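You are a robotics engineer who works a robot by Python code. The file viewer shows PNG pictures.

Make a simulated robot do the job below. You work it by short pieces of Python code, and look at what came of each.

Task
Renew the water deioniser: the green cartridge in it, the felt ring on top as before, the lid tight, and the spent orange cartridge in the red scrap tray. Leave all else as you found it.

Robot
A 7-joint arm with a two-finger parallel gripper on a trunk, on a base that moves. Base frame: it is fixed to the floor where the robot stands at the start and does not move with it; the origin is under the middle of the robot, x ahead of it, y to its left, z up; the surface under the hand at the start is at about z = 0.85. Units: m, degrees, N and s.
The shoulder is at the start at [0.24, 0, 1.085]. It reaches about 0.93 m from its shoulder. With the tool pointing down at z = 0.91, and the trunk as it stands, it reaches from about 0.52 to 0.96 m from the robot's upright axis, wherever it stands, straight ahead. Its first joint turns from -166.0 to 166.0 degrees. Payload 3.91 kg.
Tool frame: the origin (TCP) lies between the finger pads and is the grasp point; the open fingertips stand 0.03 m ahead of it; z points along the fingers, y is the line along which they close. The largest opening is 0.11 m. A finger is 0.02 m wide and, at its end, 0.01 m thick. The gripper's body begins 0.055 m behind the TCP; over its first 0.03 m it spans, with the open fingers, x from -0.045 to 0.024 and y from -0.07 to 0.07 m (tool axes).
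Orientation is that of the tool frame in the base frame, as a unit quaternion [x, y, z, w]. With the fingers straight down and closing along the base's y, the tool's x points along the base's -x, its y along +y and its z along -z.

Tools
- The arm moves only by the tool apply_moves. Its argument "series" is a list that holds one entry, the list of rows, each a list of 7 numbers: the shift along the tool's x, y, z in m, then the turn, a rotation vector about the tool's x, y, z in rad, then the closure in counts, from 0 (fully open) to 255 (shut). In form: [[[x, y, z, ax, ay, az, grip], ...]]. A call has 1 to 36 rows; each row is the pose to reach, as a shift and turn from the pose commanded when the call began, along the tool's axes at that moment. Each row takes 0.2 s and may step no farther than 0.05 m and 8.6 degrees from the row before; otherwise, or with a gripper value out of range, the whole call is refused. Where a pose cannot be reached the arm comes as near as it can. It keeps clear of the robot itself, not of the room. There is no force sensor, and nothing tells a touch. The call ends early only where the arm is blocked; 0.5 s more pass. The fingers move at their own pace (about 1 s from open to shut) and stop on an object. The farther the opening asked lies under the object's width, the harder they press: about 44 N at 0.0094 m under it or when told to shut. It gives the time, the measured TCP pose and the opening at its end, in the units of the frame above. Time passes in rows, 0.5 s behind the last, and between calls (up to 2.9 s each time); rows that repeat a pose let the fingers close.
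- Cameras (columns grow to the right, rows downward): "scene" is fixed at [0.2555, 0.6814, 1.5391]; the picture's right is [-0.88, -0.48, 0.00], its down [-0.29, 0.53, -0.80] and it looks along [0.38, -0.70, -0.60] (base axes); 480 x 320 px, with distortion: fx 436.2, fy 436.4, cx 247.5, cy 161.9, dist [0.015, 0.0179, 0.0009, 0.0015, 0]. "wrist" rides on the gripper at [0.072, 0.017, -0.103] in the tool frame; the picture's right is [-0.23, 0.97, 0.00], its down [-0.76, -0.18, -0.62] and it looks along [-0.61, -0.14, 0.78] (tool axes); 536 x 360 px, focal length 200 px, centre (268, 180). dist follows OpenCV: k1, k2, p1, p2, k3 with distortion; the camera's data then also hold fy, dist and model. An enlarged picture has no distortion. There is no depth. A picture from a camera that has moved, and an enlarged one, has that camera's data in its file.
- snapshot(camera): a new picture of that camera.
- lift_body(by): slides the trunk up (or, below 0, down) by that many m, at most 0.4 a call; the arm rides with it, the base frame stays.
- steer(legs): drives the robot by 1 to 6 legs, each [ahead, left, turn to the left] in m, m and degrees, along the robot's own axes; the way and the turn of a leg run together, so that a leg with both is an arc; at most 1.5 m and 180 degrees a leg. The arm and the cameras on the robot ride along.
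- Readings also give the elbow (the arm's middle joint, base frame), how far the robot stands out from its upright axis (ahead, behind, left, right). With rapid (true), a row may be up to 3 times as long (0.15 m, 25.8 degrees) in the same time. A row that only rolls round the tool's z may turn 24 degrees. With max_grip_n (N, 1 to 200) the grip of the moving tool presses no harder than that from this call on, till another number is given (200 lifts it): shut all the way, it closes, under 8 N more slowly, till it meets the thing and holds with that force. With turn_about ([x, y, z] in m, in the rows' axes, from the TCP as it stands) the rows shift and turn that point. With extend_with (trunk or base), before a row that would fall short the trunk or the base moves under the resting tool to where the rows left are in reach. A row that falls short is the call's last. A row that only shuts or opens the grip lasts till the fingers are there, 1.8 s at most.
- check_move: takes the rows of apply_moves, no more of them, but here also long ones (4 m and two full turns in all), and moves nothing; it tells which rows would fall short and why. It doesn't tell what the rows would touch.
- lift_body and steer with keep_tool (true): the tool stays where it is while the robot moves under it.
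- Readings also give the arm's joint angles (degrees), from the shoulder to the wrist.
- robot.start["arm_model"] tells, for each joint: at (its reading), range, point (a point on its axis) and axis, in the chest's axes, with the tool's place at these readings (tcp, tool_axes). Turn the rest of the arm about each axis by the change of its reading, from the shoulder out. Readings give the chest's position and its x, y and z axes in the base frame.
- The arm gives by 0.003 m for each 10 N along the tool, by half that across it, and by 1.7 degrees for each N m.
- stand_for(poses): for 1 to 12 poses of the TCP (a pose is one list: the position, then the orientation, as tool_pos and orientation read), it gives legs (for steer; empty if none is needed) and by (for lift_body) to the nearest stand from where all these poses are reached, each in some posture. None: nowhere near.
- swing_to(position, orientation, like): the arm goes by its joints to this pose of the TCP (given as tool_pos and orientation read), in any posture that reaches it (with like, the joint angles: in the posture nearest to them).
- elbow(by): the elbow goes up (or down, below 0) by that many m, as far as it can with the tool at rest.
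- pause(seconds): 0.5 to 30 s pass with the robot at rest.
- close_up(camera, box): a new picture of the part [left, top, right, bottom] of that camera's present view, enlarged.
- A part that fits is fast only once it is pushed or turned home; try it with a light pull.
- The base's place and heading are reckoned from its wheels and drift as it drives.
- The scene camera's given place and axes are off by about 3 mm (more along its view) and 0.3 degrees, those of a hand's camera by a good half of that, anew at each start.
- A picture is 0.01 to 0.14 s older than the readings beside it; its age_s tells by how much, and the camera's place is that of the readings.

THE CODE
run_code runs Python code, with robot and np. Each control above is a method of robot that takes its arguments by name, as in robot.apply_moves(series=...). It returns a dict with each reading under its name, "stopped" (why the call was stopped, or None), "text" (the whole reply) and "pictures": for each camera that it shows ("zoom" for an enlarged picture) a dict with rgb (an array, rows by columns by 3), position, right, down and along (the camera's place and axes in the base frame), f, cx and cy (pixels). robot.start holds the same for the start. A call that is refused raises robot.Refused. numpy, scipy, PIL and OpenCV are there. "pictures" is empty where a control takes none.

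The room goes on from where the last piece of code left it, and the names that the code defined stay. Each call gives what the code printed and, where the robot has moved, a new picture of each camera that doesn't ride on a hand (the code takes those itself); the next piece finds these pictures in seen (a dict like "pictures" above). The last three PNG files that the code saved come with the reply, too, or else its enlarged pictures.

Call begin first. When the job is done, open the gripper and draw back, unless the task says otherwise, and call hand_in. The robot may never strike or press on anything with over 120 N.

Request:
begin()

```text
The code runs in /workdir/runs/start0.
t: 0.0
tool_pos: [0.4841, 0.271, 1.1483]
orientation: [0.0, 1.0, 0.0, 0.0]
width: 0.1101
joint angles: [12.4, 105.8, -56.6, 113.6, -60.1, 112.1, -68.0]
elbow: [0.5816, -0.0436, 1.2051]
trunk travel left (down, up): [-0.6, 0.082]
robot x, y, heading: [-0.0037, 0.0005, -0.0]
stands out: [0.652, 0.34, 0.34, 0.34]
chest position: [0.1405, -0.0004, 1.0856]
chest axes: [[1.0, 0.0, 0.0], [0.0, 1.0, 0.0], [0.0, 0.0, 1.0]]
at 0 s; pictures: scene
```

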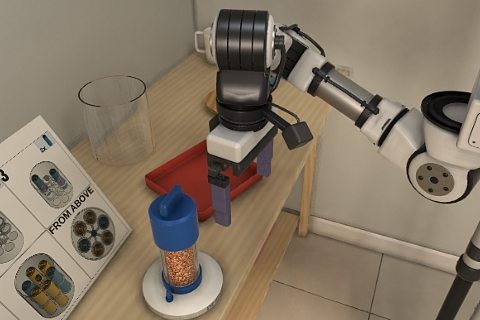

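```python
from PIL import Image
import cv2
print(robot.start.keys())
for k,v in robot.start.items():
    if k not in('pictures','text'): print(k,v)
def save(p,name,s=1):
    im=Image.fromarray(np.asarray(p['rgb']).astype(np.uint8))
    if s!=1: im=im.resize((int(im.width*s),int(im.height*s)),Image.LANCZOS)
    im.save(name)
r=robot.snapshot(camera='wrist'); print(r['text']); 
w=r['pictures']['wrist']; print({k:v for k,v in w.items() if k!='rgb'})
save(w,'w.png',2)
r=robot.snapshot(camera='scene'); s=r['pictures']['scene']; print({k:v for k,v in s.items() if k!='rgb'}); save(s,'s.png',3)
r=robot.close_up(camera='scene',box=[0,110,150,320]); z=r['pictures']['zoom']; save(z,'z.png'); print(z['rgb'].shape)
```

```text
dict_keys(['stopped', 'text', 't', 'tool_pos', 'orientation', 'width', 'joint angles', 'elbow', 'trunk travel left (down, up)', 'robot x, y, heading', 'stands out', 'chest position', 'chest axes', 'pictures', 'arm_model'])
stopped None
t 0.0
tool_pos [0.4841, 0.271, 1.1483]
orientation [0.0, 1.0, 0.0, 0.0]
width 0.1101
joint angles [12.4, 105.8, -56.6, 113.6, -60.1, 112.1, -68.0]
elbow [0.5816, -0.0436, 1.2051]
trunk travel left (down, up) [-0.6, 0.082]
robot x, y, heading [-0.0037, 0.0005, -0.0]
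stands out [0.652, 0.34, 0.34, 0.34]
chest position [0.1405, -0.0004, 1.0856]
chest axes [[1.0, 0.0, 0.0], [0.0, 1.0, 0.0], [0.0, 0.0, 1.0]]
arm_model {'at': [12.44, 105.83, -56.6, 113.64, -60.07, 112.07, -68.04], 'range': [[-164.0, 164.0], [-66.0, 124.0], [-147.0, 147.0], [2.0, 147.0], [-164.0, 164.0], [-115.0, 115.0], [-172.0, 172.0]], 'point': [[0.1, 0.0, 0.1], [0.1, 0.0, 0.0], [0.2015, -0.0224, 0.0295], [0.4394, -0.0447, 0.1169], [0.4303, 0.0596, 0.1765], [0.3455, 0.27, 0.2685], [0.3455, 0.27, 0.1985]], 'axis': [[0.0, 0.0, -1.0], [-0.2154, -0.9765, 0.0], [0.9395, -0.2073, 0.2728], [-0.341, -0.4886, 0.8031], [-0.3464, 0.8595, 0.3758], [-0.9275, -0.3738, 0.0], [0.0, 0.0001, -1.0]], 'slides': [False, False, False, False, False, False, False], 'tcp': [0.3455, 0.27, 0.0635], 'tool_axes': [[-1.0, 0.0002, 0.0], [0.0002, 1.0, 0.0001], [0.0, 0.0001, -1.0]]}
taken
{'position': array([0.4131, 0.2883, 1.2526]), 'right': array([2.272e-01, 9.738e-01, 8.000e-04]), 'down': array([ 0.762 , -0.1783,  0.6226]), 'along': array([ 0.6063, -0.1409, -0.7826]), 'f': 199.5, 'cx': 268.0, 'cy': 180.0, 'age_s': 0.082}
{'position': array([0.2555, 0.6814, 1.5391]), 'right': array([-0.8782, -0.4782,  0.    ]), 'down': array([-0.2886,  0.5301, -0.7973]), 'along': array([ 0.3813, -0.7002, -0.6036]), 'f': 436.2, 'cx': 247.5, 'cy': 161.9, 'fy': 436.4, 'dist': array([0.015 , 0.0179, 0.0009, 0.0015, 0.    ]), 'model': 'radial', 'age_s': 0.091}
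(320, 480, 3)
at 0 s; pictures: w.png, s.png, z.png
```

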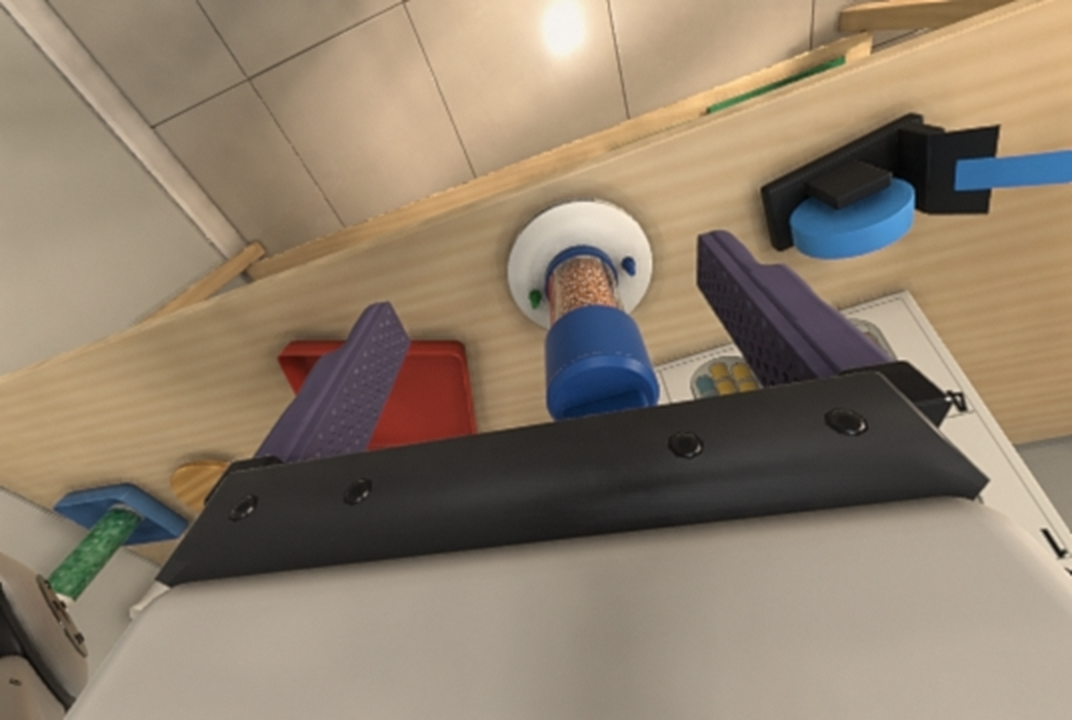

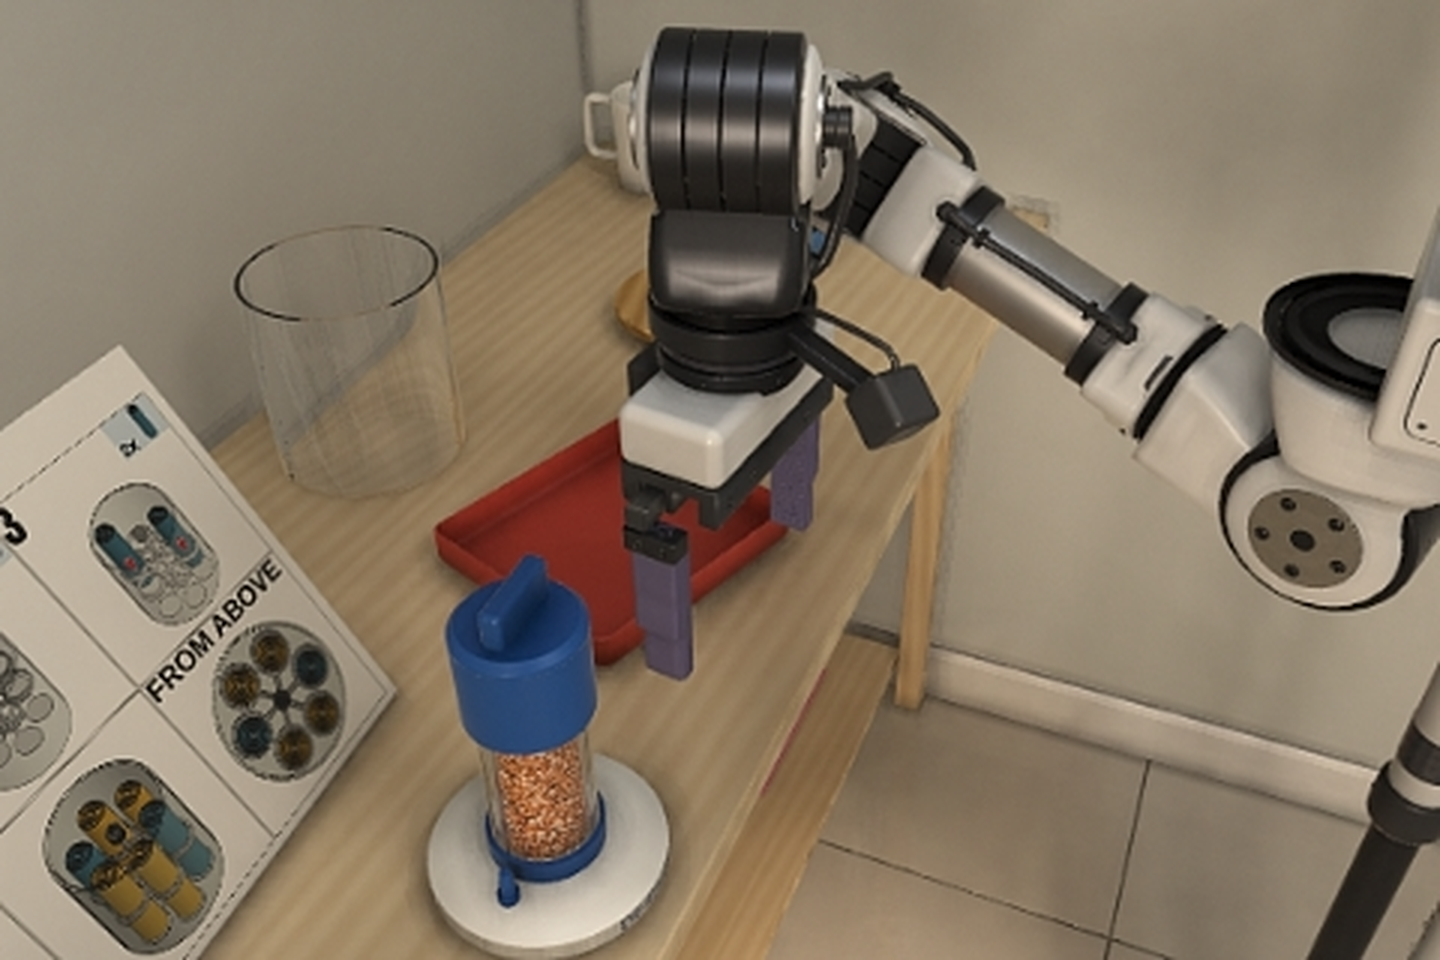

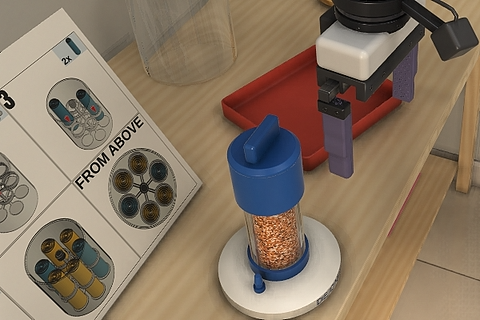

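```python
from scipy.spatial.transform import Rotation as Rot, Slerp
np.set_printoptions(precision=4,suppress=True)
state={'pos':np.array(robot.start['tool_pos']),'q':np.array(robot.start['orientation']),'grip':0}
def ray(p,u,v):
    x=(u-p['cx'])/p['f']; y=(v-p['cy'])/p.get('fy',p['f'])
    if p.get('dist') is not None:
        K=np.array([[p['f'],0,p['cx']],[0,p.get('fy',p['f']),p['cy']],[0,0,1]])
        x,y=cv2.undistortPoints(np.array([[[u,v]]],float),K,np.array(p['dist'],float)).ravel()
    d=np.array(p['along'])+x*np.array(p['right'])+y*np.array(p['down'])
    return np.array(p['position']),d/np.linalg.norm(d)
def onz(p,u,v,z):
    o,d=ray(p,u,v); return o+d*(z-o[2])/d[2]
def proj(p,X):
    X=np.atleast_2d(X)-np.array(p['position'])
    c=np.stack([X@np.array(p['right']),X@np.array(p['down']),X@np.array(p['along'])],1)
    K=np.array([[p['f'],0,p['cx']],[0,p.get('fy',p['f']),p['cy']],[0,0,1]])
    d=p.get('dist'); d=np.zeros(5) if d is None else np.array(d,float)
    return cv2.projectPoints(c.astype(float),np.zeros(3),np.zeros(3),K,d)[0].reshape(-1,2)
def tri(*obs):
    A=np.zeros((3,3));b=np.zeros(3);rs=[]
    for p,u,v in obs:
        o,d=ray(p,u,v);M=np.eye(3)-np.outer(d,d);A+=M;b+=M@o;rs.append((o,M))
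    X=np.linalg.solve(A,b); return X,[round(float(np.linalg.norm(M@(X-o))),4) for o,M in rs]
def zoom(cam,box,name=None,s=2):
    z=robot.close_up(camera=cam,box=list(box))['pictures']['zoom']
    if name: save(z,name,s)
    return z
def snap(cam,name=None,s=2):
    z=robot.snapshot(camera=cam)['pictures'][cam]
    if name: save(z,name,s)
    return z
z1=zoom('scene',[110,170,260,320],'z1.png')
z2=zoom('wrist',[0,210,150,330],'z2.png')
z3=zoom('wrist',[230,90,360,220],'z3.png')
print({k:v for k,v in z1.items() if k!='rgb'})
print(onz(s,548/3,850/3,0.87),onz(w,290,132,0.87))
```

```text
{'position': array([0.2555, 0.6814, 1.5391]), 'right': array([-0.8782, -0.4782,  0.    ]), 'down': array([-0.2886,  0.5301, -0.7973]), 'along': array([ 0.3813, -0.7002, -0.6036]), 'f': 934.1, 'cx': 373.7, 'cy': -17.5, 'age_s': 0.091}
[0.6055 0.2905 0.87  ] [0.597  0.2922 0.87  ]
at 0 s; pictures: z1.png, z2.png, z3.png
```

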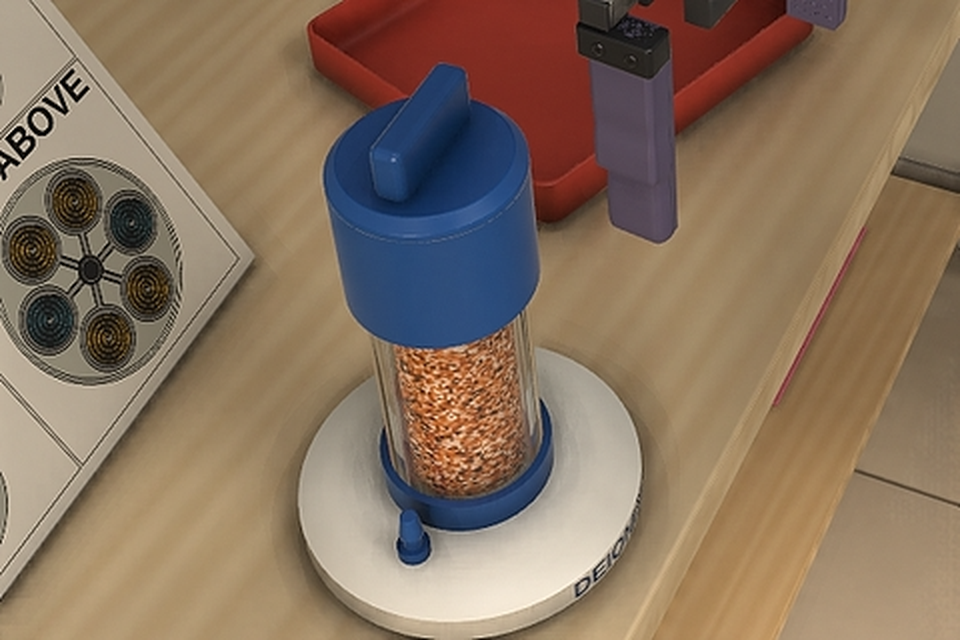

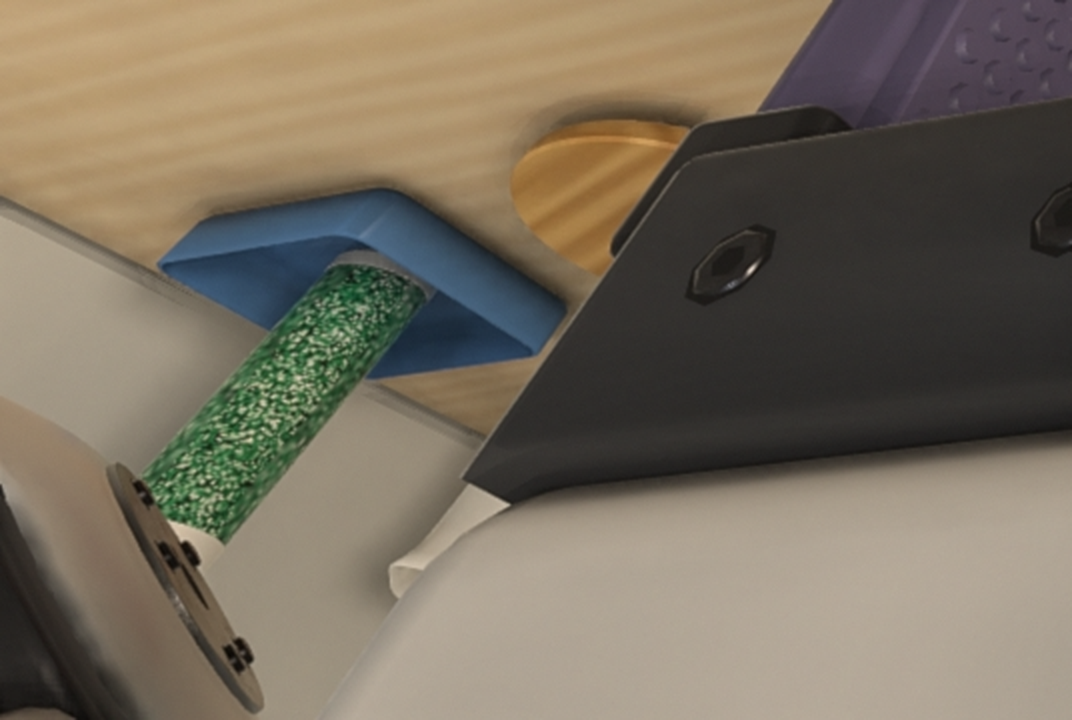

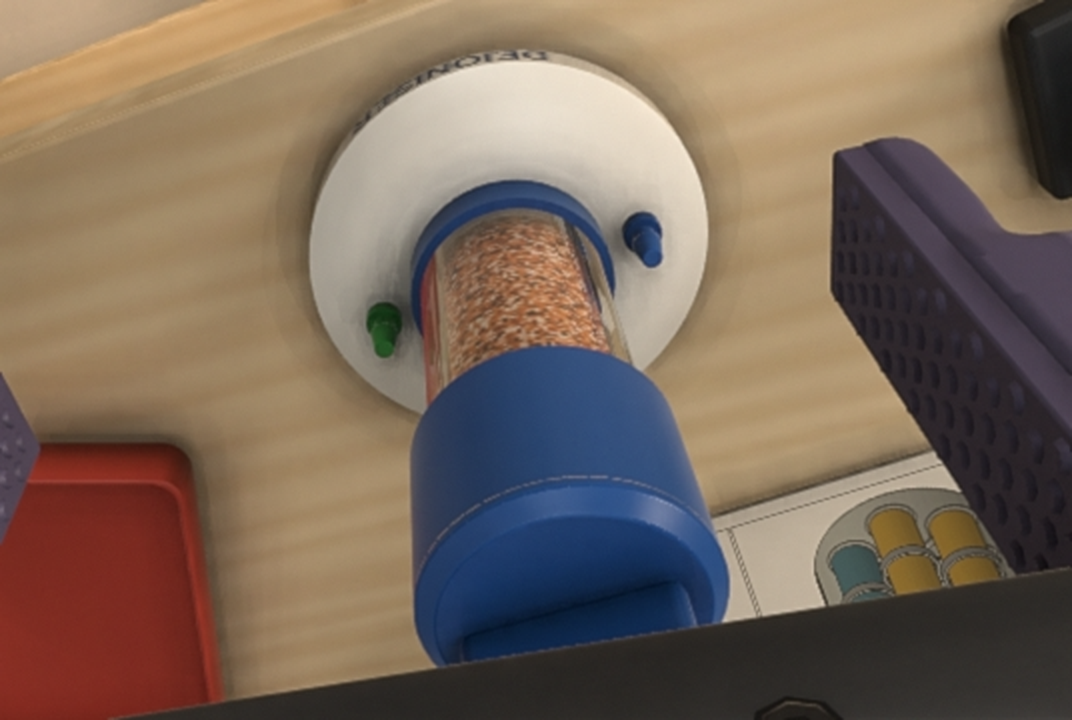

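```python
DOWN=Rot.from_quat([0,1,0,0])
cmd={'p':np.array(robot.start['tool_pos'],float),'R':Rot.from_quat(robot.start['orientation']),'g':0}
last={}
def report(r,quiet=False):
    last.clear(); last.update(r)
    if not quiet:
        R=Rot.from_quat(r['orientation'])
        print('t',r['t'],'pos',np.array(r['tool_pos']),'err mm',np.round((np.array(r['tool_pos'])-cmd['p'])*1000,1),'rot err',np.round(np.degrees((R*cmd['R'].inv()).as_rotvec()),1),'w',r['width'],'J',r['joint angles'],'stopped',r['stopped'])
def sync(r=None):
    r=r or last
    cmd['p']=np.array(r['tool_pos'],float); cmd['R']=Rot.from_quat(r['orientation'])
def rows_for(wps,step=0.03,astep=6.0):
    # wps: list of (p,R,g[,step]) ; returns list of absolute rows
    out=[];p0,R0,g0=cmd['p'],cmd['R'],cmd['g']
    for wp in wps:
        p,R,g=wp[:3]; st=wp[3] if len(wp)>3 else step
        p=p0 if p is None else np.array(p,float); R=R0 if R is None else R; g=g0 if g is None else g
        rv=(R0.inv()*R).as_rotvec()
        n=max(1,int(np.ceil(np.linalg.norm(p-p0)/st-1e-9)),int(np.ceil(np.degrees(np.linalg.norm(rv))/astep-1e-9)))
        for i in range(1,n+1):
            out.append((p0+(p-p0)*i/n,R0*Rot.from_rotvec(rv*i/n),g))
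        p0,R0,g0=p,R,g
    return out
def rel(rows):
    Ri=cmd['R'].inv()
    return [[*map(float,Ri.apply(p-cmd['p'])),*map(float,(Ri*R).as_rotvec()),int(round(g))] for p,R,g in rows]
def run(rows,quiet=False,**kw):
    r=None
    while rows:
        # keep chunk turn under 170 deg
        n=0
        while n<min(36,len(rows)) and (cmd['R'].inv()*rows[n][1]).magnitude()<np.radians(170): n+=1
        ch,rows=rows[:n],rows[n:]
        r=robot.apply_moves(series=[rel(ch)],**kw)
        cmd['p'],cmd['R'],cmd['g']=ch[-1]
        bad=r['stopped'] is not None
        report(r,quiet and not bad)
        if bad:
            print(r['text']); break
    return r
def go(p=None,R=None,g=None,step=0.03,astep=6.0,quiet=False,**kw):
    return run(rows_for([(p,R,g)],step,astep),quiet,**kw)
def path(wps,step=0.03,astep=6.0,quiet=False,**kw):
    return run(rows_for(wps,step,astep),quiet,**kw)
def check(wps):
    rows=rows_for(wps,0.1,20)
    r=robot.check_move(series=[rel(rows)]); print(r['text']); return r
def ori(yaw=0,tilt=0):
    # yaw about base z; tilt: fingers swing from down toward the yawed +x
    return Rot.from_euler('z',yaw,degrees=True)*Rot.from_euler('y',-tilt,degrees=True)*DOWN
print(ori(0,20).as_matrix())
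print('lid rib near top',tri((z1,392/2,155/2),(z3,680/2,590/2)))
check([([0.50,0.20,1.28],ori(0,25),0)])
check([([0.50,0.0,1.28],ori(0,25),0)])
check([([0.50,-0.25,1.25],ori(0,25),0)])
```

```text
[[-0.9397  0.      0.342 ]
 [ 0.      1.      0.    ]
 [-0.342   0.     -0.9397]]
lid rib near top (array([0.5968, 0.3124, 1.078 ]), [0.0067, 0.0067])
would fall short: row 2 (row 2: joint 2, 6 at its end (1 is at the shoulder); short by 0.015 m and 2.0 degrees; another posture of the arm reaches the last pose; with extend_with the robot looks for a place from which the rows are in reach)
every row is in reach
every row is in reach
at 0 s; pictures: scene
```

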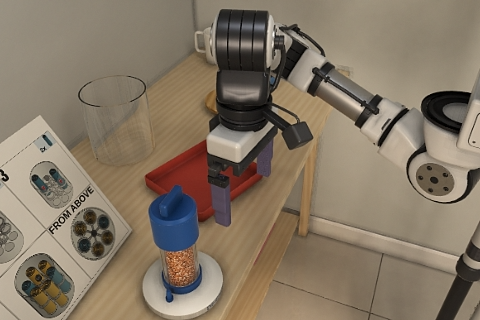

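```python
go([0.50,0.0,1.28],ori(0,25))
w1=snap('wrist','w.png',2); s1=snap('scene','s.png',3)
```

```text
t 2.7 pos [ 0.5032 -0.0021  1.2812] err mm [ 3.2 -2.1  1.2] rot err [ 0.1  0.3 -0.1] w 0.1101 J [74.3, 115.6, -27.8, 120.1, -54.5, 110.9, -112.4] stopped None
at 3 s; pictures: scene, w.png, s.png
```

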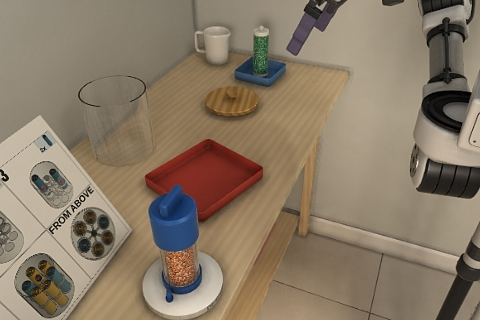

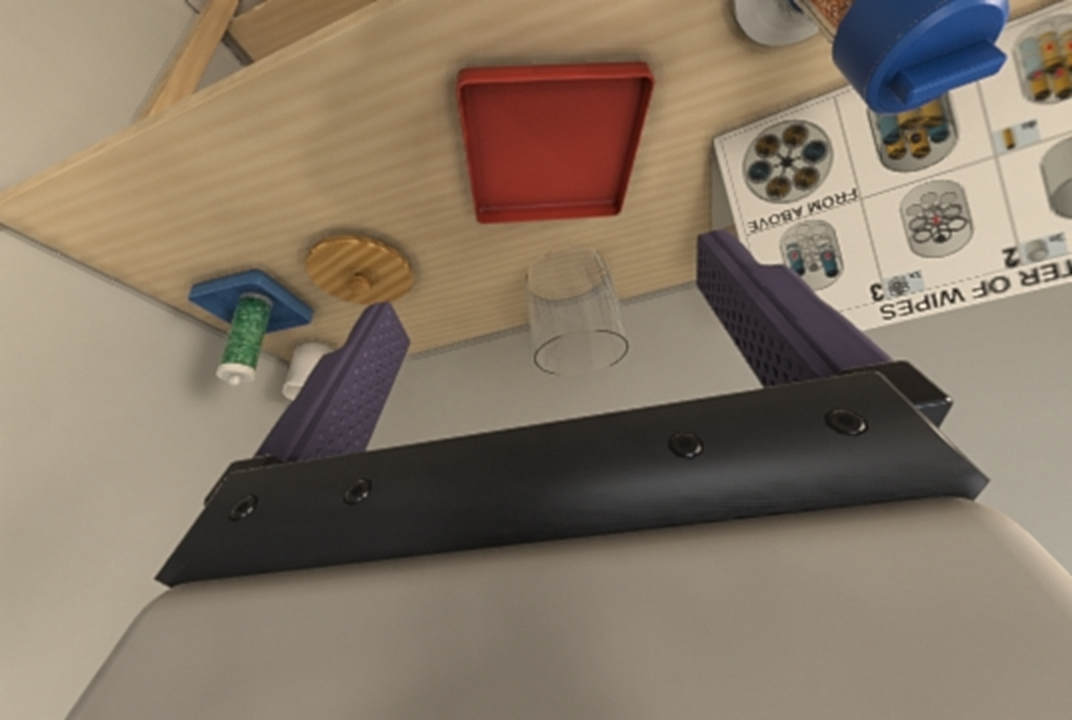

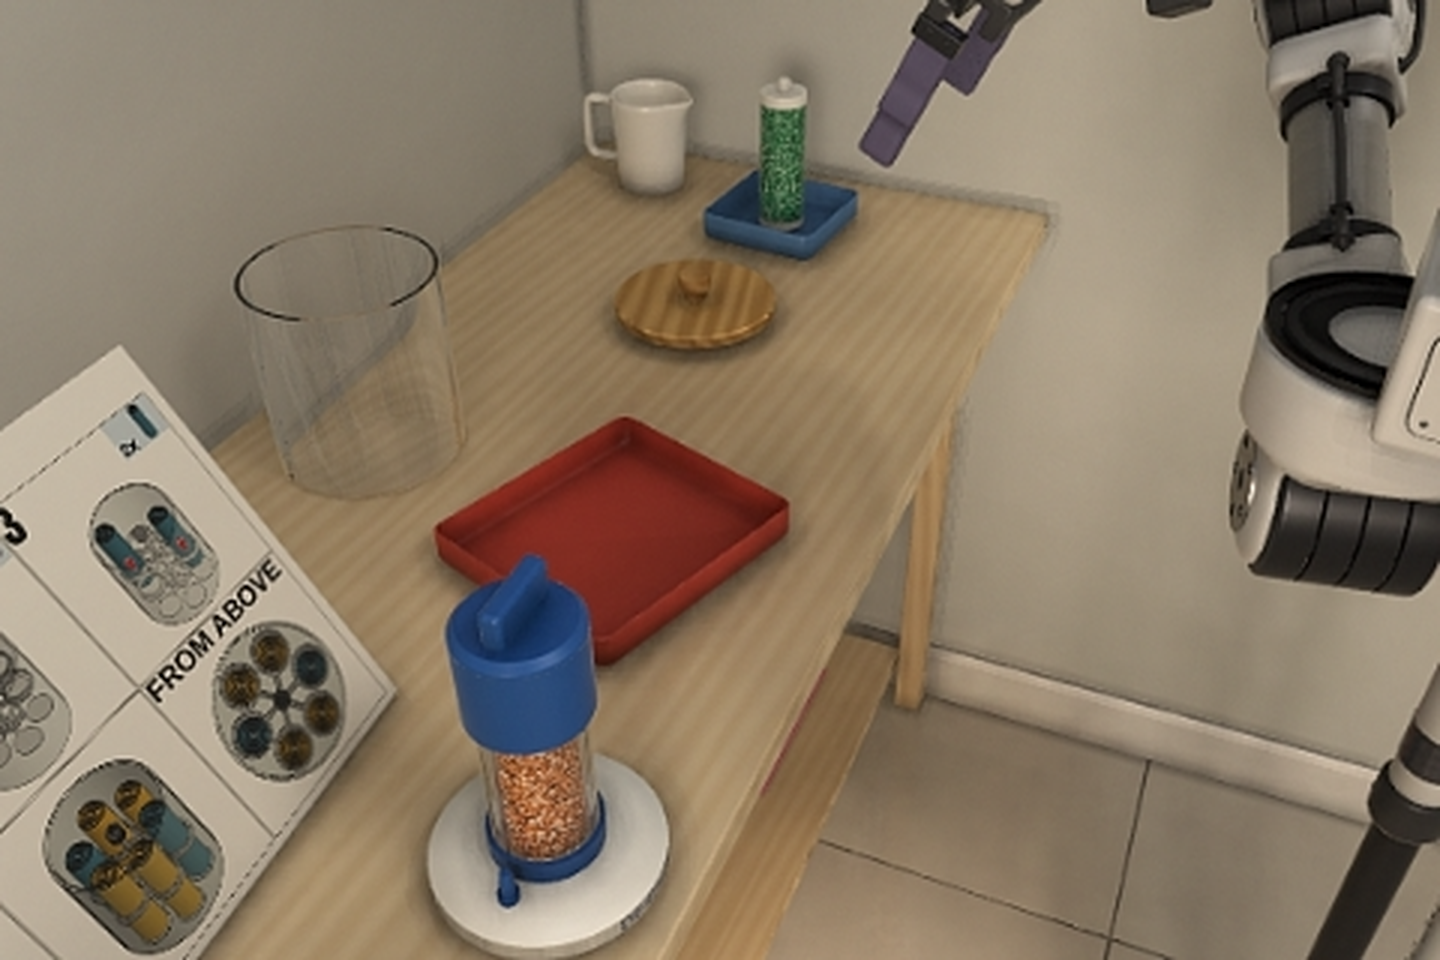

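```python
r=robot.pause(seconds=0.5); report(r); print(r['text'])
zg=zoom('scene',[220,18,310,90],'z1.png')
zgw=zoom('wrist',[80,125,170,200],'z2.png')
zd=zoom('scene',[135,175,225,260],'z3.png')
```

```text
t 3.2 pos [ 0.503  -0.0014  1.2811] err mm [ 3.  -1.4  1.1] rot err [ 0.   0.3 -0.2] w 0.1101 J [74.2, 115.7, -27.8, 120.1, -54.4, 110.9, -112.3] stopped None
t: 3.2
tool_pos: [0.503, -0.0014, 1.2811]
orientation: [0.002, 0.977, 0.0, 0.214]
width: 0.1101
joint angles: [74.2, 115.7, -27.8, 120.1, -54.4, 110.9, -112.3]
elbow: [0.3385, -0.2949, 1.2704]
trunk travel left (down, up): [-0.6, 0.082]
robot x, y, heading: [-0.0037, 0.0005, -0.0]
stands out: [0.524, 0.34, 0.34, 0.361]
chest position: [0.1396, 0.0005, 1.0868]
chest axes: [[1.0, 0.0, 0.0], [0.0, 1.0, 0.0], [0.0, 0.0, 1.0]]
at 3 s; pictures: scene, z1.png, z2.png, z3.png
```

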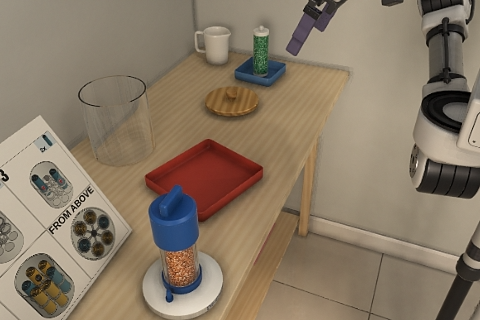

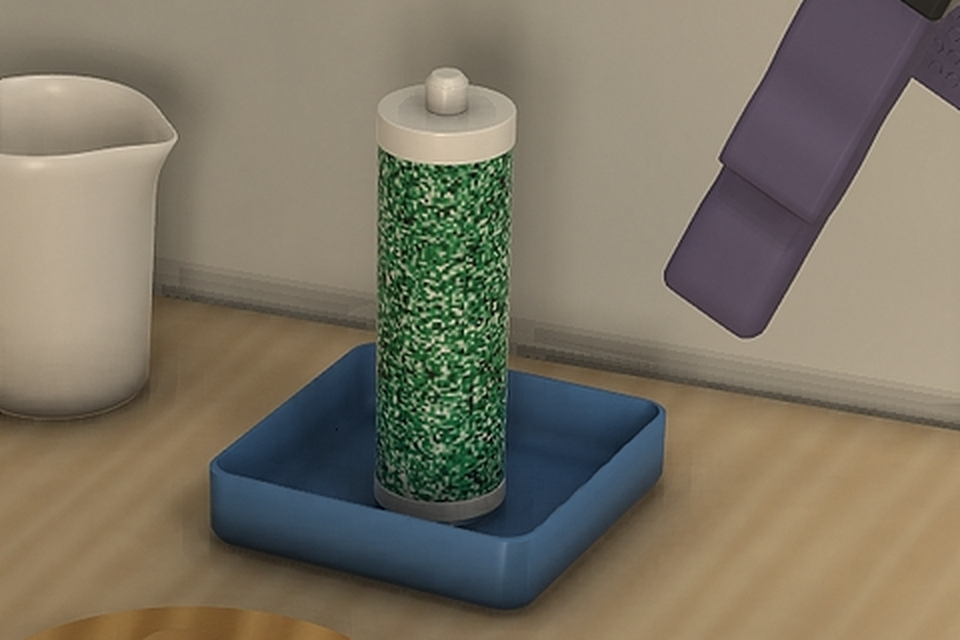

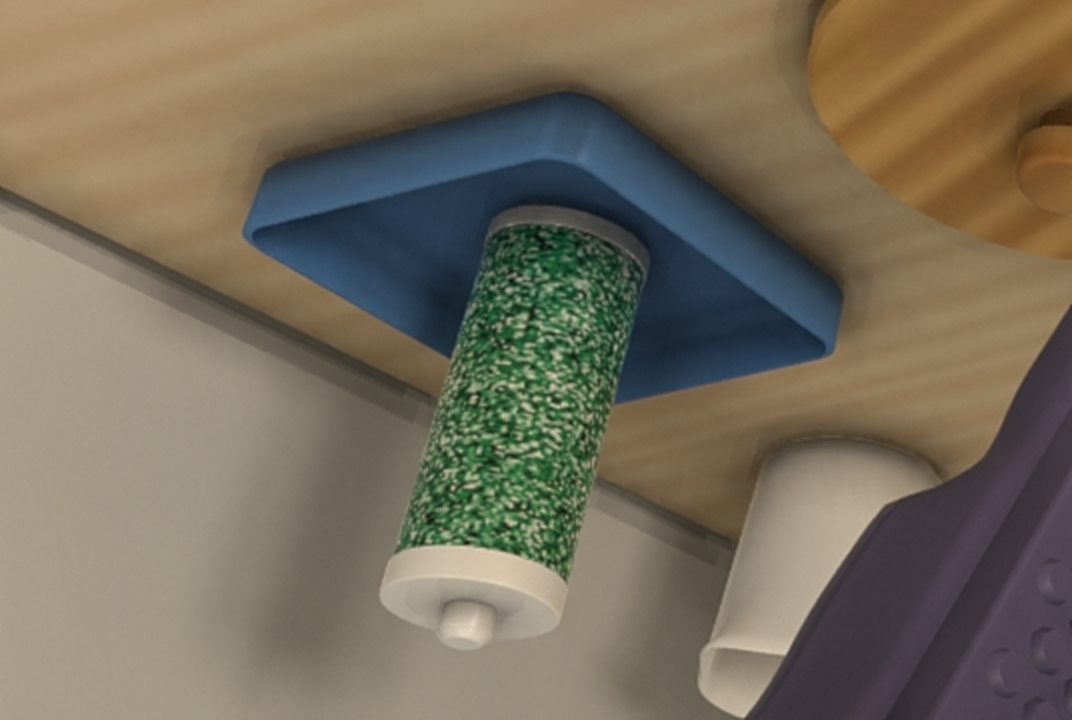

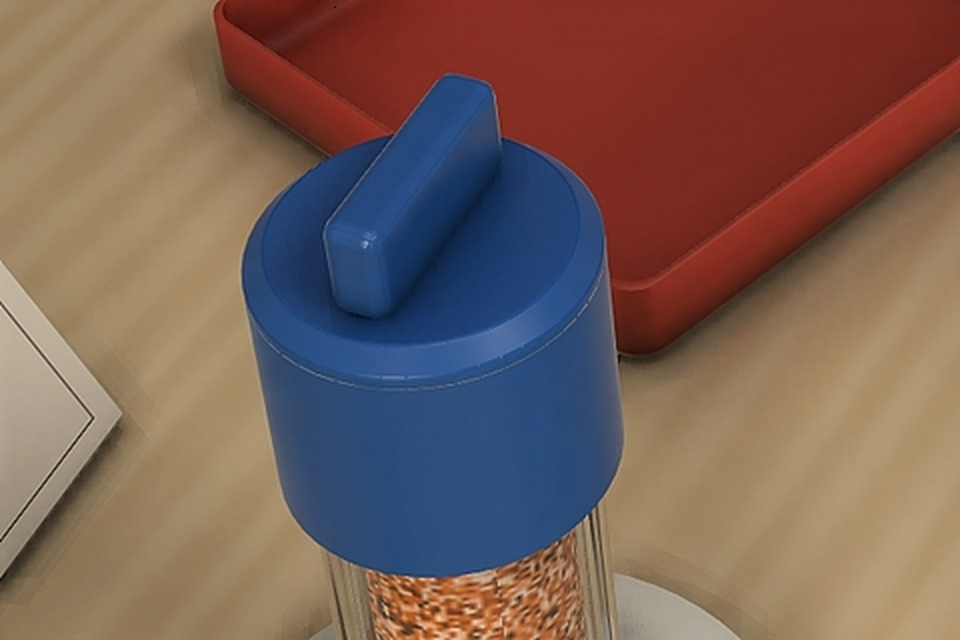

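```python
from scipy.optimize import least_squares
G,e=tri((zg,447/2,73/2),(zgw,465/2,634/2)); print('green nipple top',G,e)
print('green cap centre',tri((zg,447/2,108/2),(zgw,471/2,606/2)))
o=zg['position']; d=np.dot(G-o,zg['along']); print('green dia',(517-377)/2/zg['f']*d,'nipple',(468-426)/2/zg['f']*d)
print('tray corner',tri((zg,515/2,540/2),(zgw,560/2,160/2)), tri((zg,515/2,606/2),(zgw,575/2,95/2)))
print('red corners (rim)')
for a,b in [((628,419),(477,221)),((789,503),(459,71)),((437,528),(620,213)),((603,638),(653,65))]:
    print(tri((s1,a[0]/3,a[1]/3),(w1,b[0]/2,b[1]/2)))
print('wood knob',tri((s1,695/3,272/3),(w1,360/2,285/2)))
print('rib near end',tri((zd,350/2,230/2),(w1,998/2,58/2)),'far',tri((zd,467/2,80/2),(w1,900/2,95/2)))
print('board corner',tri((s1,398/3,692/3),(w1,713/2,136/2)))
print('table edge',onz(s1,1047/3,213/3,.85),onz(s1,680/3,940/3,.85),onz(s1,585/3,155/3,.85),onz(s1,210/3,450/3,.85))
```

```text
green nipple top [ 0.8846 -0.5684  1.0315] [0.0021, 0.0021]
green cap centre (array([ 0.8858, -0.5708,  1.0186]), [0.001, 0.001])
green dia 0.05125366053067456 nipple 0.015376098159202368
tray corner (array([ 0.8236, -0.5106,  0.8855]), [0.0005, 0.0005]) (array([ 0.8221, -0.5098,  0.8587]), [0.0009, 0.0009])
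red corners (rim)
(array([ 0.8062, -0.1169,  0.8832]), [0.0002, 0.0002])
(array([ 0.6136, -0.0654,  0.8912]), [0.0063, 0.0063])
(array([0.8496, 0.0925, 0.8899]), [0.0008, 0.0008])
(array([0.662 , 0.1335, 0.8873]), [0.0056, 0.0056])
wood knob (array([ 0.8655, -0.343 ,  0.9049]), [0.0048, 0.0048])
rib near end (array([0.6038, 0.3102, 1.0801]), [0.0025, 0.0025]) far (array([0.6135, 0.258 , 1.0783]), [0.0014, 0.0014])
board corner (array([0.7829, 0.2241, 0.8594]), [0.0009, 0.0009])
table edge [ 0.6293 -0.769   0.85  ] [0.5089 0.2944 0.85  ] [ 1.2148 -0.6488  0.85  ] [1.1393 0.0651 0.85  ]
at 3 s; pictures: none, as the robot has not moved
```

```python
r=robot.lift_body(by=0.075); report(r); sync(); print(r['text'])
check([([0.56,0.15,1.25],ori(0,0),0),([0.607,0.285,1.17],ori(0,0),0)])
check([([0.56,0.15,1.25],ori(0,0),0),([0.607,0.285,1.17],ori(0,0),0),([0.607,0.285,1.25],ori(0,0),0)])
check([([0.56,0.15,1.25],ori(0,0),0),([0.607,0.285,1.17],ori(0,0),0),([0.607,0.285,1.0],ori(0,0),0)])
```

```text
t 4.7 pos [ 0.5029 -0.0019  1.3567] err mm [ 2.9 -1.9 76.7] rot err [ 0.   0.3 -0.2] w 0.1101 J [74.7, 116.1, -27.8, 119.8, -54.2, 110.6, -112.7] stopped None
t: 4.7
tool_pos: [0.5029, -0.0019, 1.3567]
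orientation: [0.002, 0.977, 0.0, 0.214]
width: 0.1101
joint angles: [74.7, 116.1, -27.8, 119.8, -54.2, 110.6, -112.7]
elbow: [0.3367, -0.2941, 1.3449]
trunk travel left (down, up): [-0.675, 0.007]
robot x, y, heading: [-0.0037, 0.0005, -0.0]
stands out: [0.525, 0.34, 0.34, 0.36]
chest position: [0.1388, -0.0013, 1.1587]
chest axes: [[1.0, 0.0, -0.0002], [0.0, 1.0, 0.0], [0.0002, 0.0, 1.0]]
every row is in reach
every row is in reach
every row is in reach
at 5 s; pictures: scene
```

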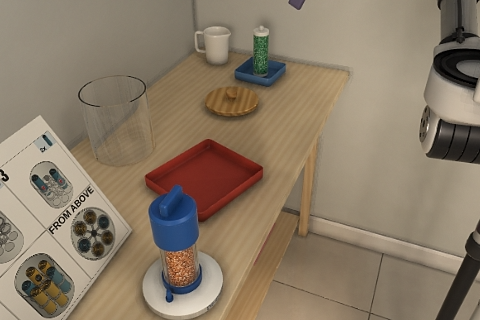

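```python
path([([0.56,0.15,1.25],ori(0,0),0),([0.607,0.285,1.17],ori(0,0),0)])
r=robot.pause(seconds=0.5); report(r); print(r['elbow'])
wa=snap('wrist','w.png',2)
print(proj(wa,[0.608,0.284,1.06]))
u,v=proj(wa,[0.608,0.284,1.06])[0]
za=zoom('wrist',[u-75,v-60,u+75,v+50],'z1.png')
```

```text
t 7.8 pos [0.6058 0.2869 1.1703] err mm [-1.2  1.9  0.3] rot err [ 0.  -0.3  0. ] w 0.1101 J [17.5, 112.8, -75.7, 101.3, -65.0, 98.5, -91.4] stopped None
t 8.3 pos [0.6058 0.2869 1.1704] err mm [-1.2  1.9  0.4] rot err [ 0.  -0.3  0. ] w 0.1101 J [17.5, 112.8, -75.7, 101.3, -65.0, 98.5, -91.4] stopped None
[0.5628, -0.0657, 1.3077]
[[266.0225 111.9939]]
at 8 s; pictures: scene, w.png, z1.png
```

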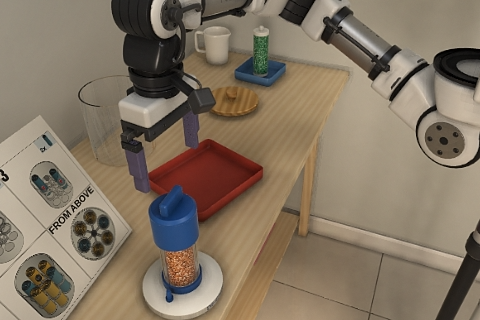

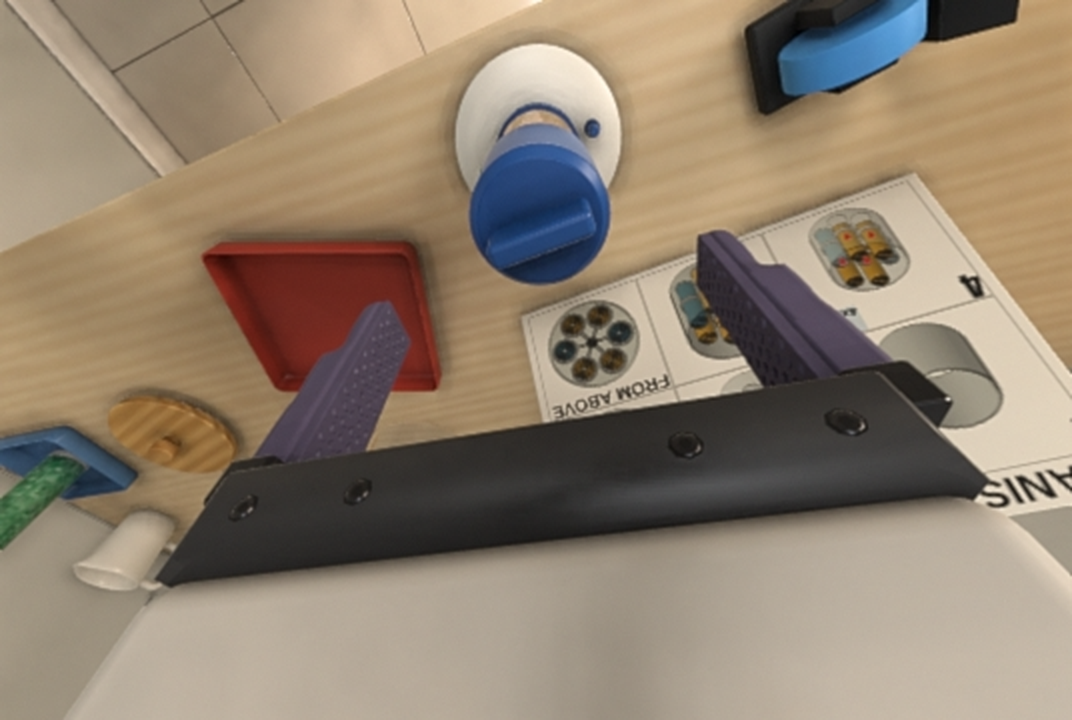

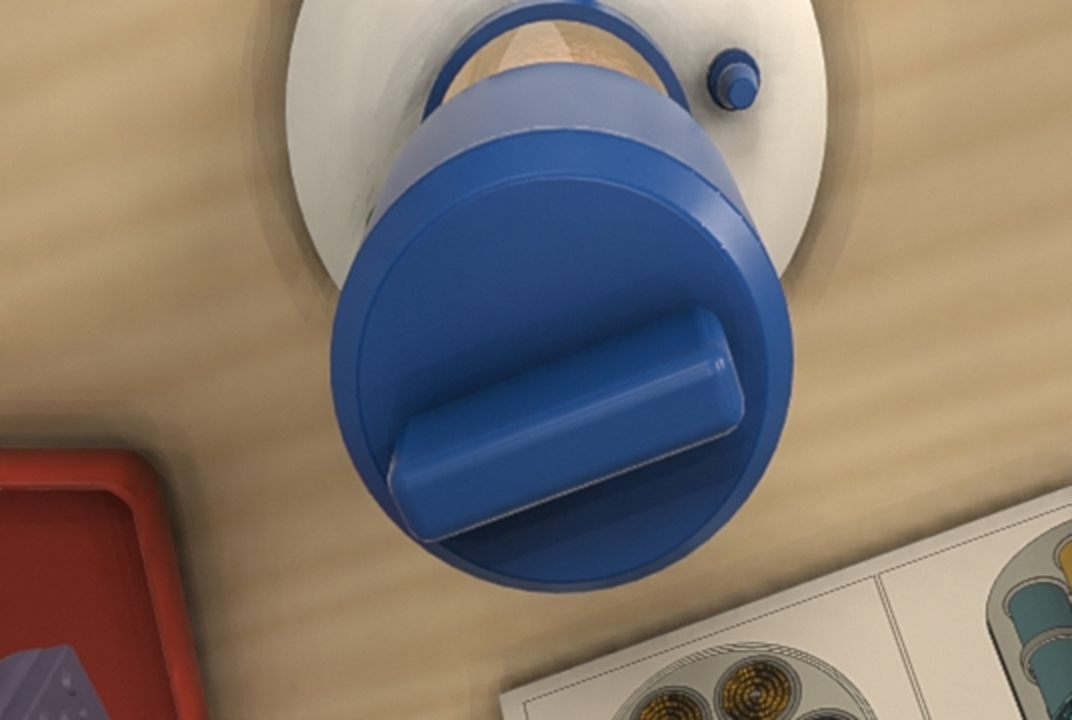

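```python
def wz(X,hw=70,name=None,s=2):
    p=robot.snapshot(camera='wrist')['pictures']['wrist']
    u,v=proj(p,X)[0]; hh=hw*360/536
    u=min(max(u,hw),536-hw); v=min(max(v,hh),360-hh)
    return zoom('wrist',[u-hw,v-hh,u+hw,v+hh],name,s)
go([0.607,0.285,1.15],ori(-80))
zb=wz([0.608,0.284,1.06],80,'z1.png')
go([0.607,0.285,1.15],ori(-170),astep=12)
zc=wz([0.608,0.284,1.06],80,'z2.png')
```

```text
t 11.6 pos [0.6064 0.2846 1.1499] err mm [-0.6 -0.4 -0.1] rot err [-0.1 -0.2  0.1] w 0.1101 J [18.3, 112.7, -78.3, 103.2, -65.5, 95.4, -11.8] stopped None
t 13.7 pos [0.6061 0.2846 1.1502] err mm [-0.9 -0.4  0.2] rot err [-0.2 -0.1 -0. ] w 0.1101 J [17.9, 111.5, -77.4, 103.0, -66.2, 96.8, 78.9] stopped None
at 14 s; pictures: scene, z1.png, z2.png
```

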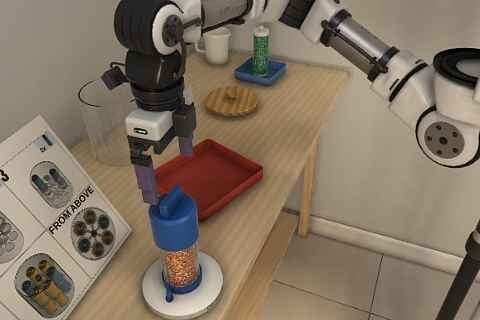

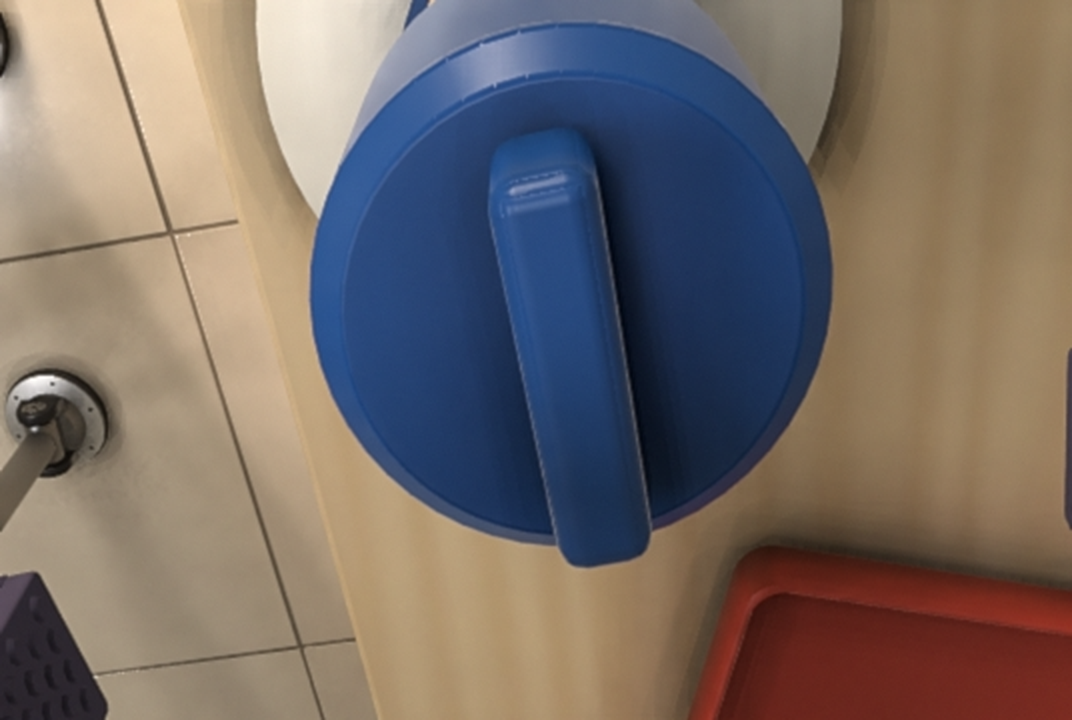

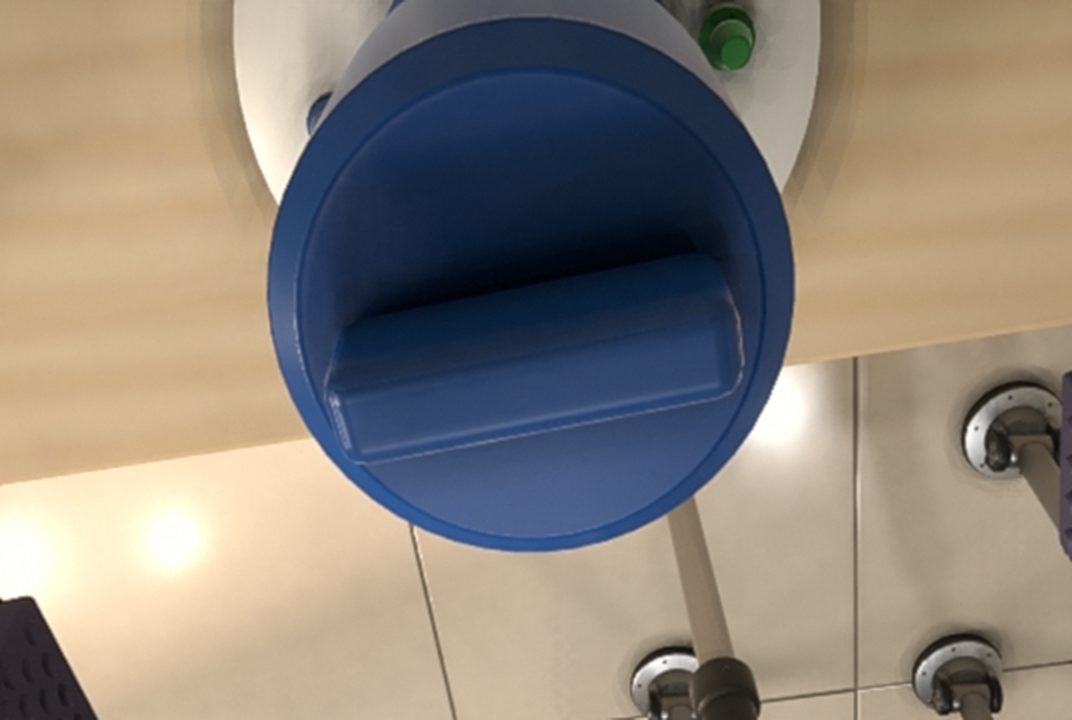

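```python
def circ_fit(obs,z0,r0=0.03,c0=None,fixz=False,s=2,fixr=False):
    # obs: list of (pic,[pts]) ; horizontal circle
    def res(x):
        out=[]
        z=z0 if fixz else x[2]; rr=r0 if fixr else x[3]
        for p,pts in obs:
            for u,v in pts:
                X=onz(p,u/s,v/s,z); out.append(np.hypot(X[0]-x[0],X[1]-x[1])-rr)
        return np.array(out)
    if c0 is None: c0=np.mean([onz(obs[0][0],u/s,v/s,z0) for u,v in obs[0][1]],0)
    f=least_squares(res,[c0[0],c0[1],z0,r0])
    return f.x, round(float(np.sqrt(np.mean(f.fun**2))*1000),2)
ia=(za,[(358,365),(555,175),(768,370),(570,581)])
ib=(zb,[(343,300),(570,75),(803,290),(480,522),(700,494)])
ic=(zc,[(297,300),(530,68),(764,290),(530,538)])
oa=(za,[(331,365),(560,128),(793,365),(565,593)])
ob=(zb,[(310,290),(570,22),(832,280),(540,545)])
oc=(zc,[(268,290),(530,16),(795,280),(530,552)])
isc=(zd,[(263,240),(420,342),(580,225),(505,138)])
print('inner all',circ_fit([ia,ib,ic],1.06)); print('outer all',circ_fit([oa,ob,oc],1.06))
x,_=circ_fit([ia,ib,ic],1.06)
for o in (ia,ib,ic,isc): print(circ_fit([o],x[2],fixz=True))
for o in (ia,ib,ic): print('+scene',circ_fit([o,isc],x[2]))
print('rib +y end',tri((za,730/2,395/2),(zb,543/2,200/2),(zc,342/2,425/2)),tri((za,730/2,395/2),(zd,350/2,230/2)))
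print('rib -y end',tri((za,410/2,508/2),(zb,603/2,561/2),(zc,733/2,352/2)))
for p,a,b in [(za,(440,539),(735,427)),(zb,(492,220),(558,545)),(zb,(600,190),(650,520)),(zc,(365,463),(730,396))]:
    A=onz(p,a[0]/2,a[1]/2,1.078);B=onz(p,b[0]/2,b[1]/2,1.078); print(A,B,np.degrees(np.arctan2(*(B-A)[1::-1]))%180)
```

```text
inner all (array([0.6122, 0.2862, 1.0555, 0.0346]), 1.18)
outer all (array([0.612 , 0.2863, 1.0497, 0.0398]), 1.25)
(array([0.6114, 0.2877, 1.0555, 0.0344]), 0.09)
(array([0.6136, 0.2864, 1.0543, 0.0348]), 0.28)
(array([0.6111, 0.2846, 1.0555, 0.0345]), 0.0)
(array([ 0.6118,  0.2821, -0.1945,  0.0337]), 0.09)
+scene (array([0.6081, 0.2877, 1.062 , 0.0334]), 0.79)
+scene (array([0.6123, 0.285 , 1.0568, 0.0342]), 1.7)
+scene (array([0.6112, 0.2839, 1.0572, 0.034 ]), 0.63)
rib +y end (array([0.6087, 0.3123, 1.0796]), [0.0018, 0.0014, 0.0018]) (array([0.6046, 0.3132, 1.0851]), [0.0014, 0.0014])
rib -y end (array([0.6155, 0.2598, 1.0785]), [0.002, 0.0012, 0.0022])
[0.6214 0.2648 1.078 ] [0.6138 0.3142 1.078 ] 98.6947179948703
[0.6035 0.3097 1.078 ] [0.6101 0.2627 1.078 ] 98.02387561319782
[0.6172 0.3126 1.078 ] [0.6238 0.2661 1.078 ] 97.97079315272549
[0.6014 0.3086 1.078 ] [0.6082 0.2578 1.078 ] 97.61378574924689
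at 14 s; pictures: none, as the robot has not moved
```

```python
C=np.array([0.6116,0.2861])
def servo(p,R,n=2,tol=0.0004,quiet=True):
    # trims the commanded pose until the measured one is at p,R (free air only)
    p=np.array(p,float)
    for i in range(n):
        e=p-np.array(last['tool_pos']); er=R*Rot.from_quat(last['orientation']).inv()
        if np.linalg.norm(e)<tol and er.magnitude()<np.radians(0.2): break
        go(cmd['p']+e,er*cmd['R'],quiet=True)
    R_=Rot.from_quat(last['orientation'])
    print('servo: pos',np.array(last['tool_pos']),'res mm',np.round((np.array(last['tool_pos'])-p)*1000,1),'rot',np.round(np.degrees((R_*R.inv()).as_rotvec()),1),'J',last['joint angles'])
ref_scene=zoom('scene',[110,170,260,320])
go([*C,1.15],ori(-245),astep=12)
go([*C,1.10],step=0.02)
servo([*C,1.10],ori(-245))
zoom('scene',[110,150,260,300],'z1.png'); snap('wrist','w.png');
```

```text
t 15.6 pos [0.6111 0.2862 1.1505] err mm [-0.5  0.1  0.5] rot err [-0.1 -0.4 -0.1] w 0.1101 J [18.4, 115.0, -80.1, 102.1, -63.8, 93.6, 151.8] stopped None
t 16.6 pos [0.6114 0.2856 1.0985] err mm [-0.2 -0.5 -1.5] rot err [-0.2 -0.3  0.2] w 0.1101 J [18.5, 112.0, -84.6, 105.9, -67.7, 89.0, 153.1] stopped None
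servo: pos [0.6118 0.2868 1.1   ] res mm [0.2 0.7 0. ] rot [ 0.1  0.4 -0.3] J [18.5, 111.8, -84.6, 105.3, -67.2, 89.1, 153.0]
at 18 s; pictures: scene, z1.png, w.png
```

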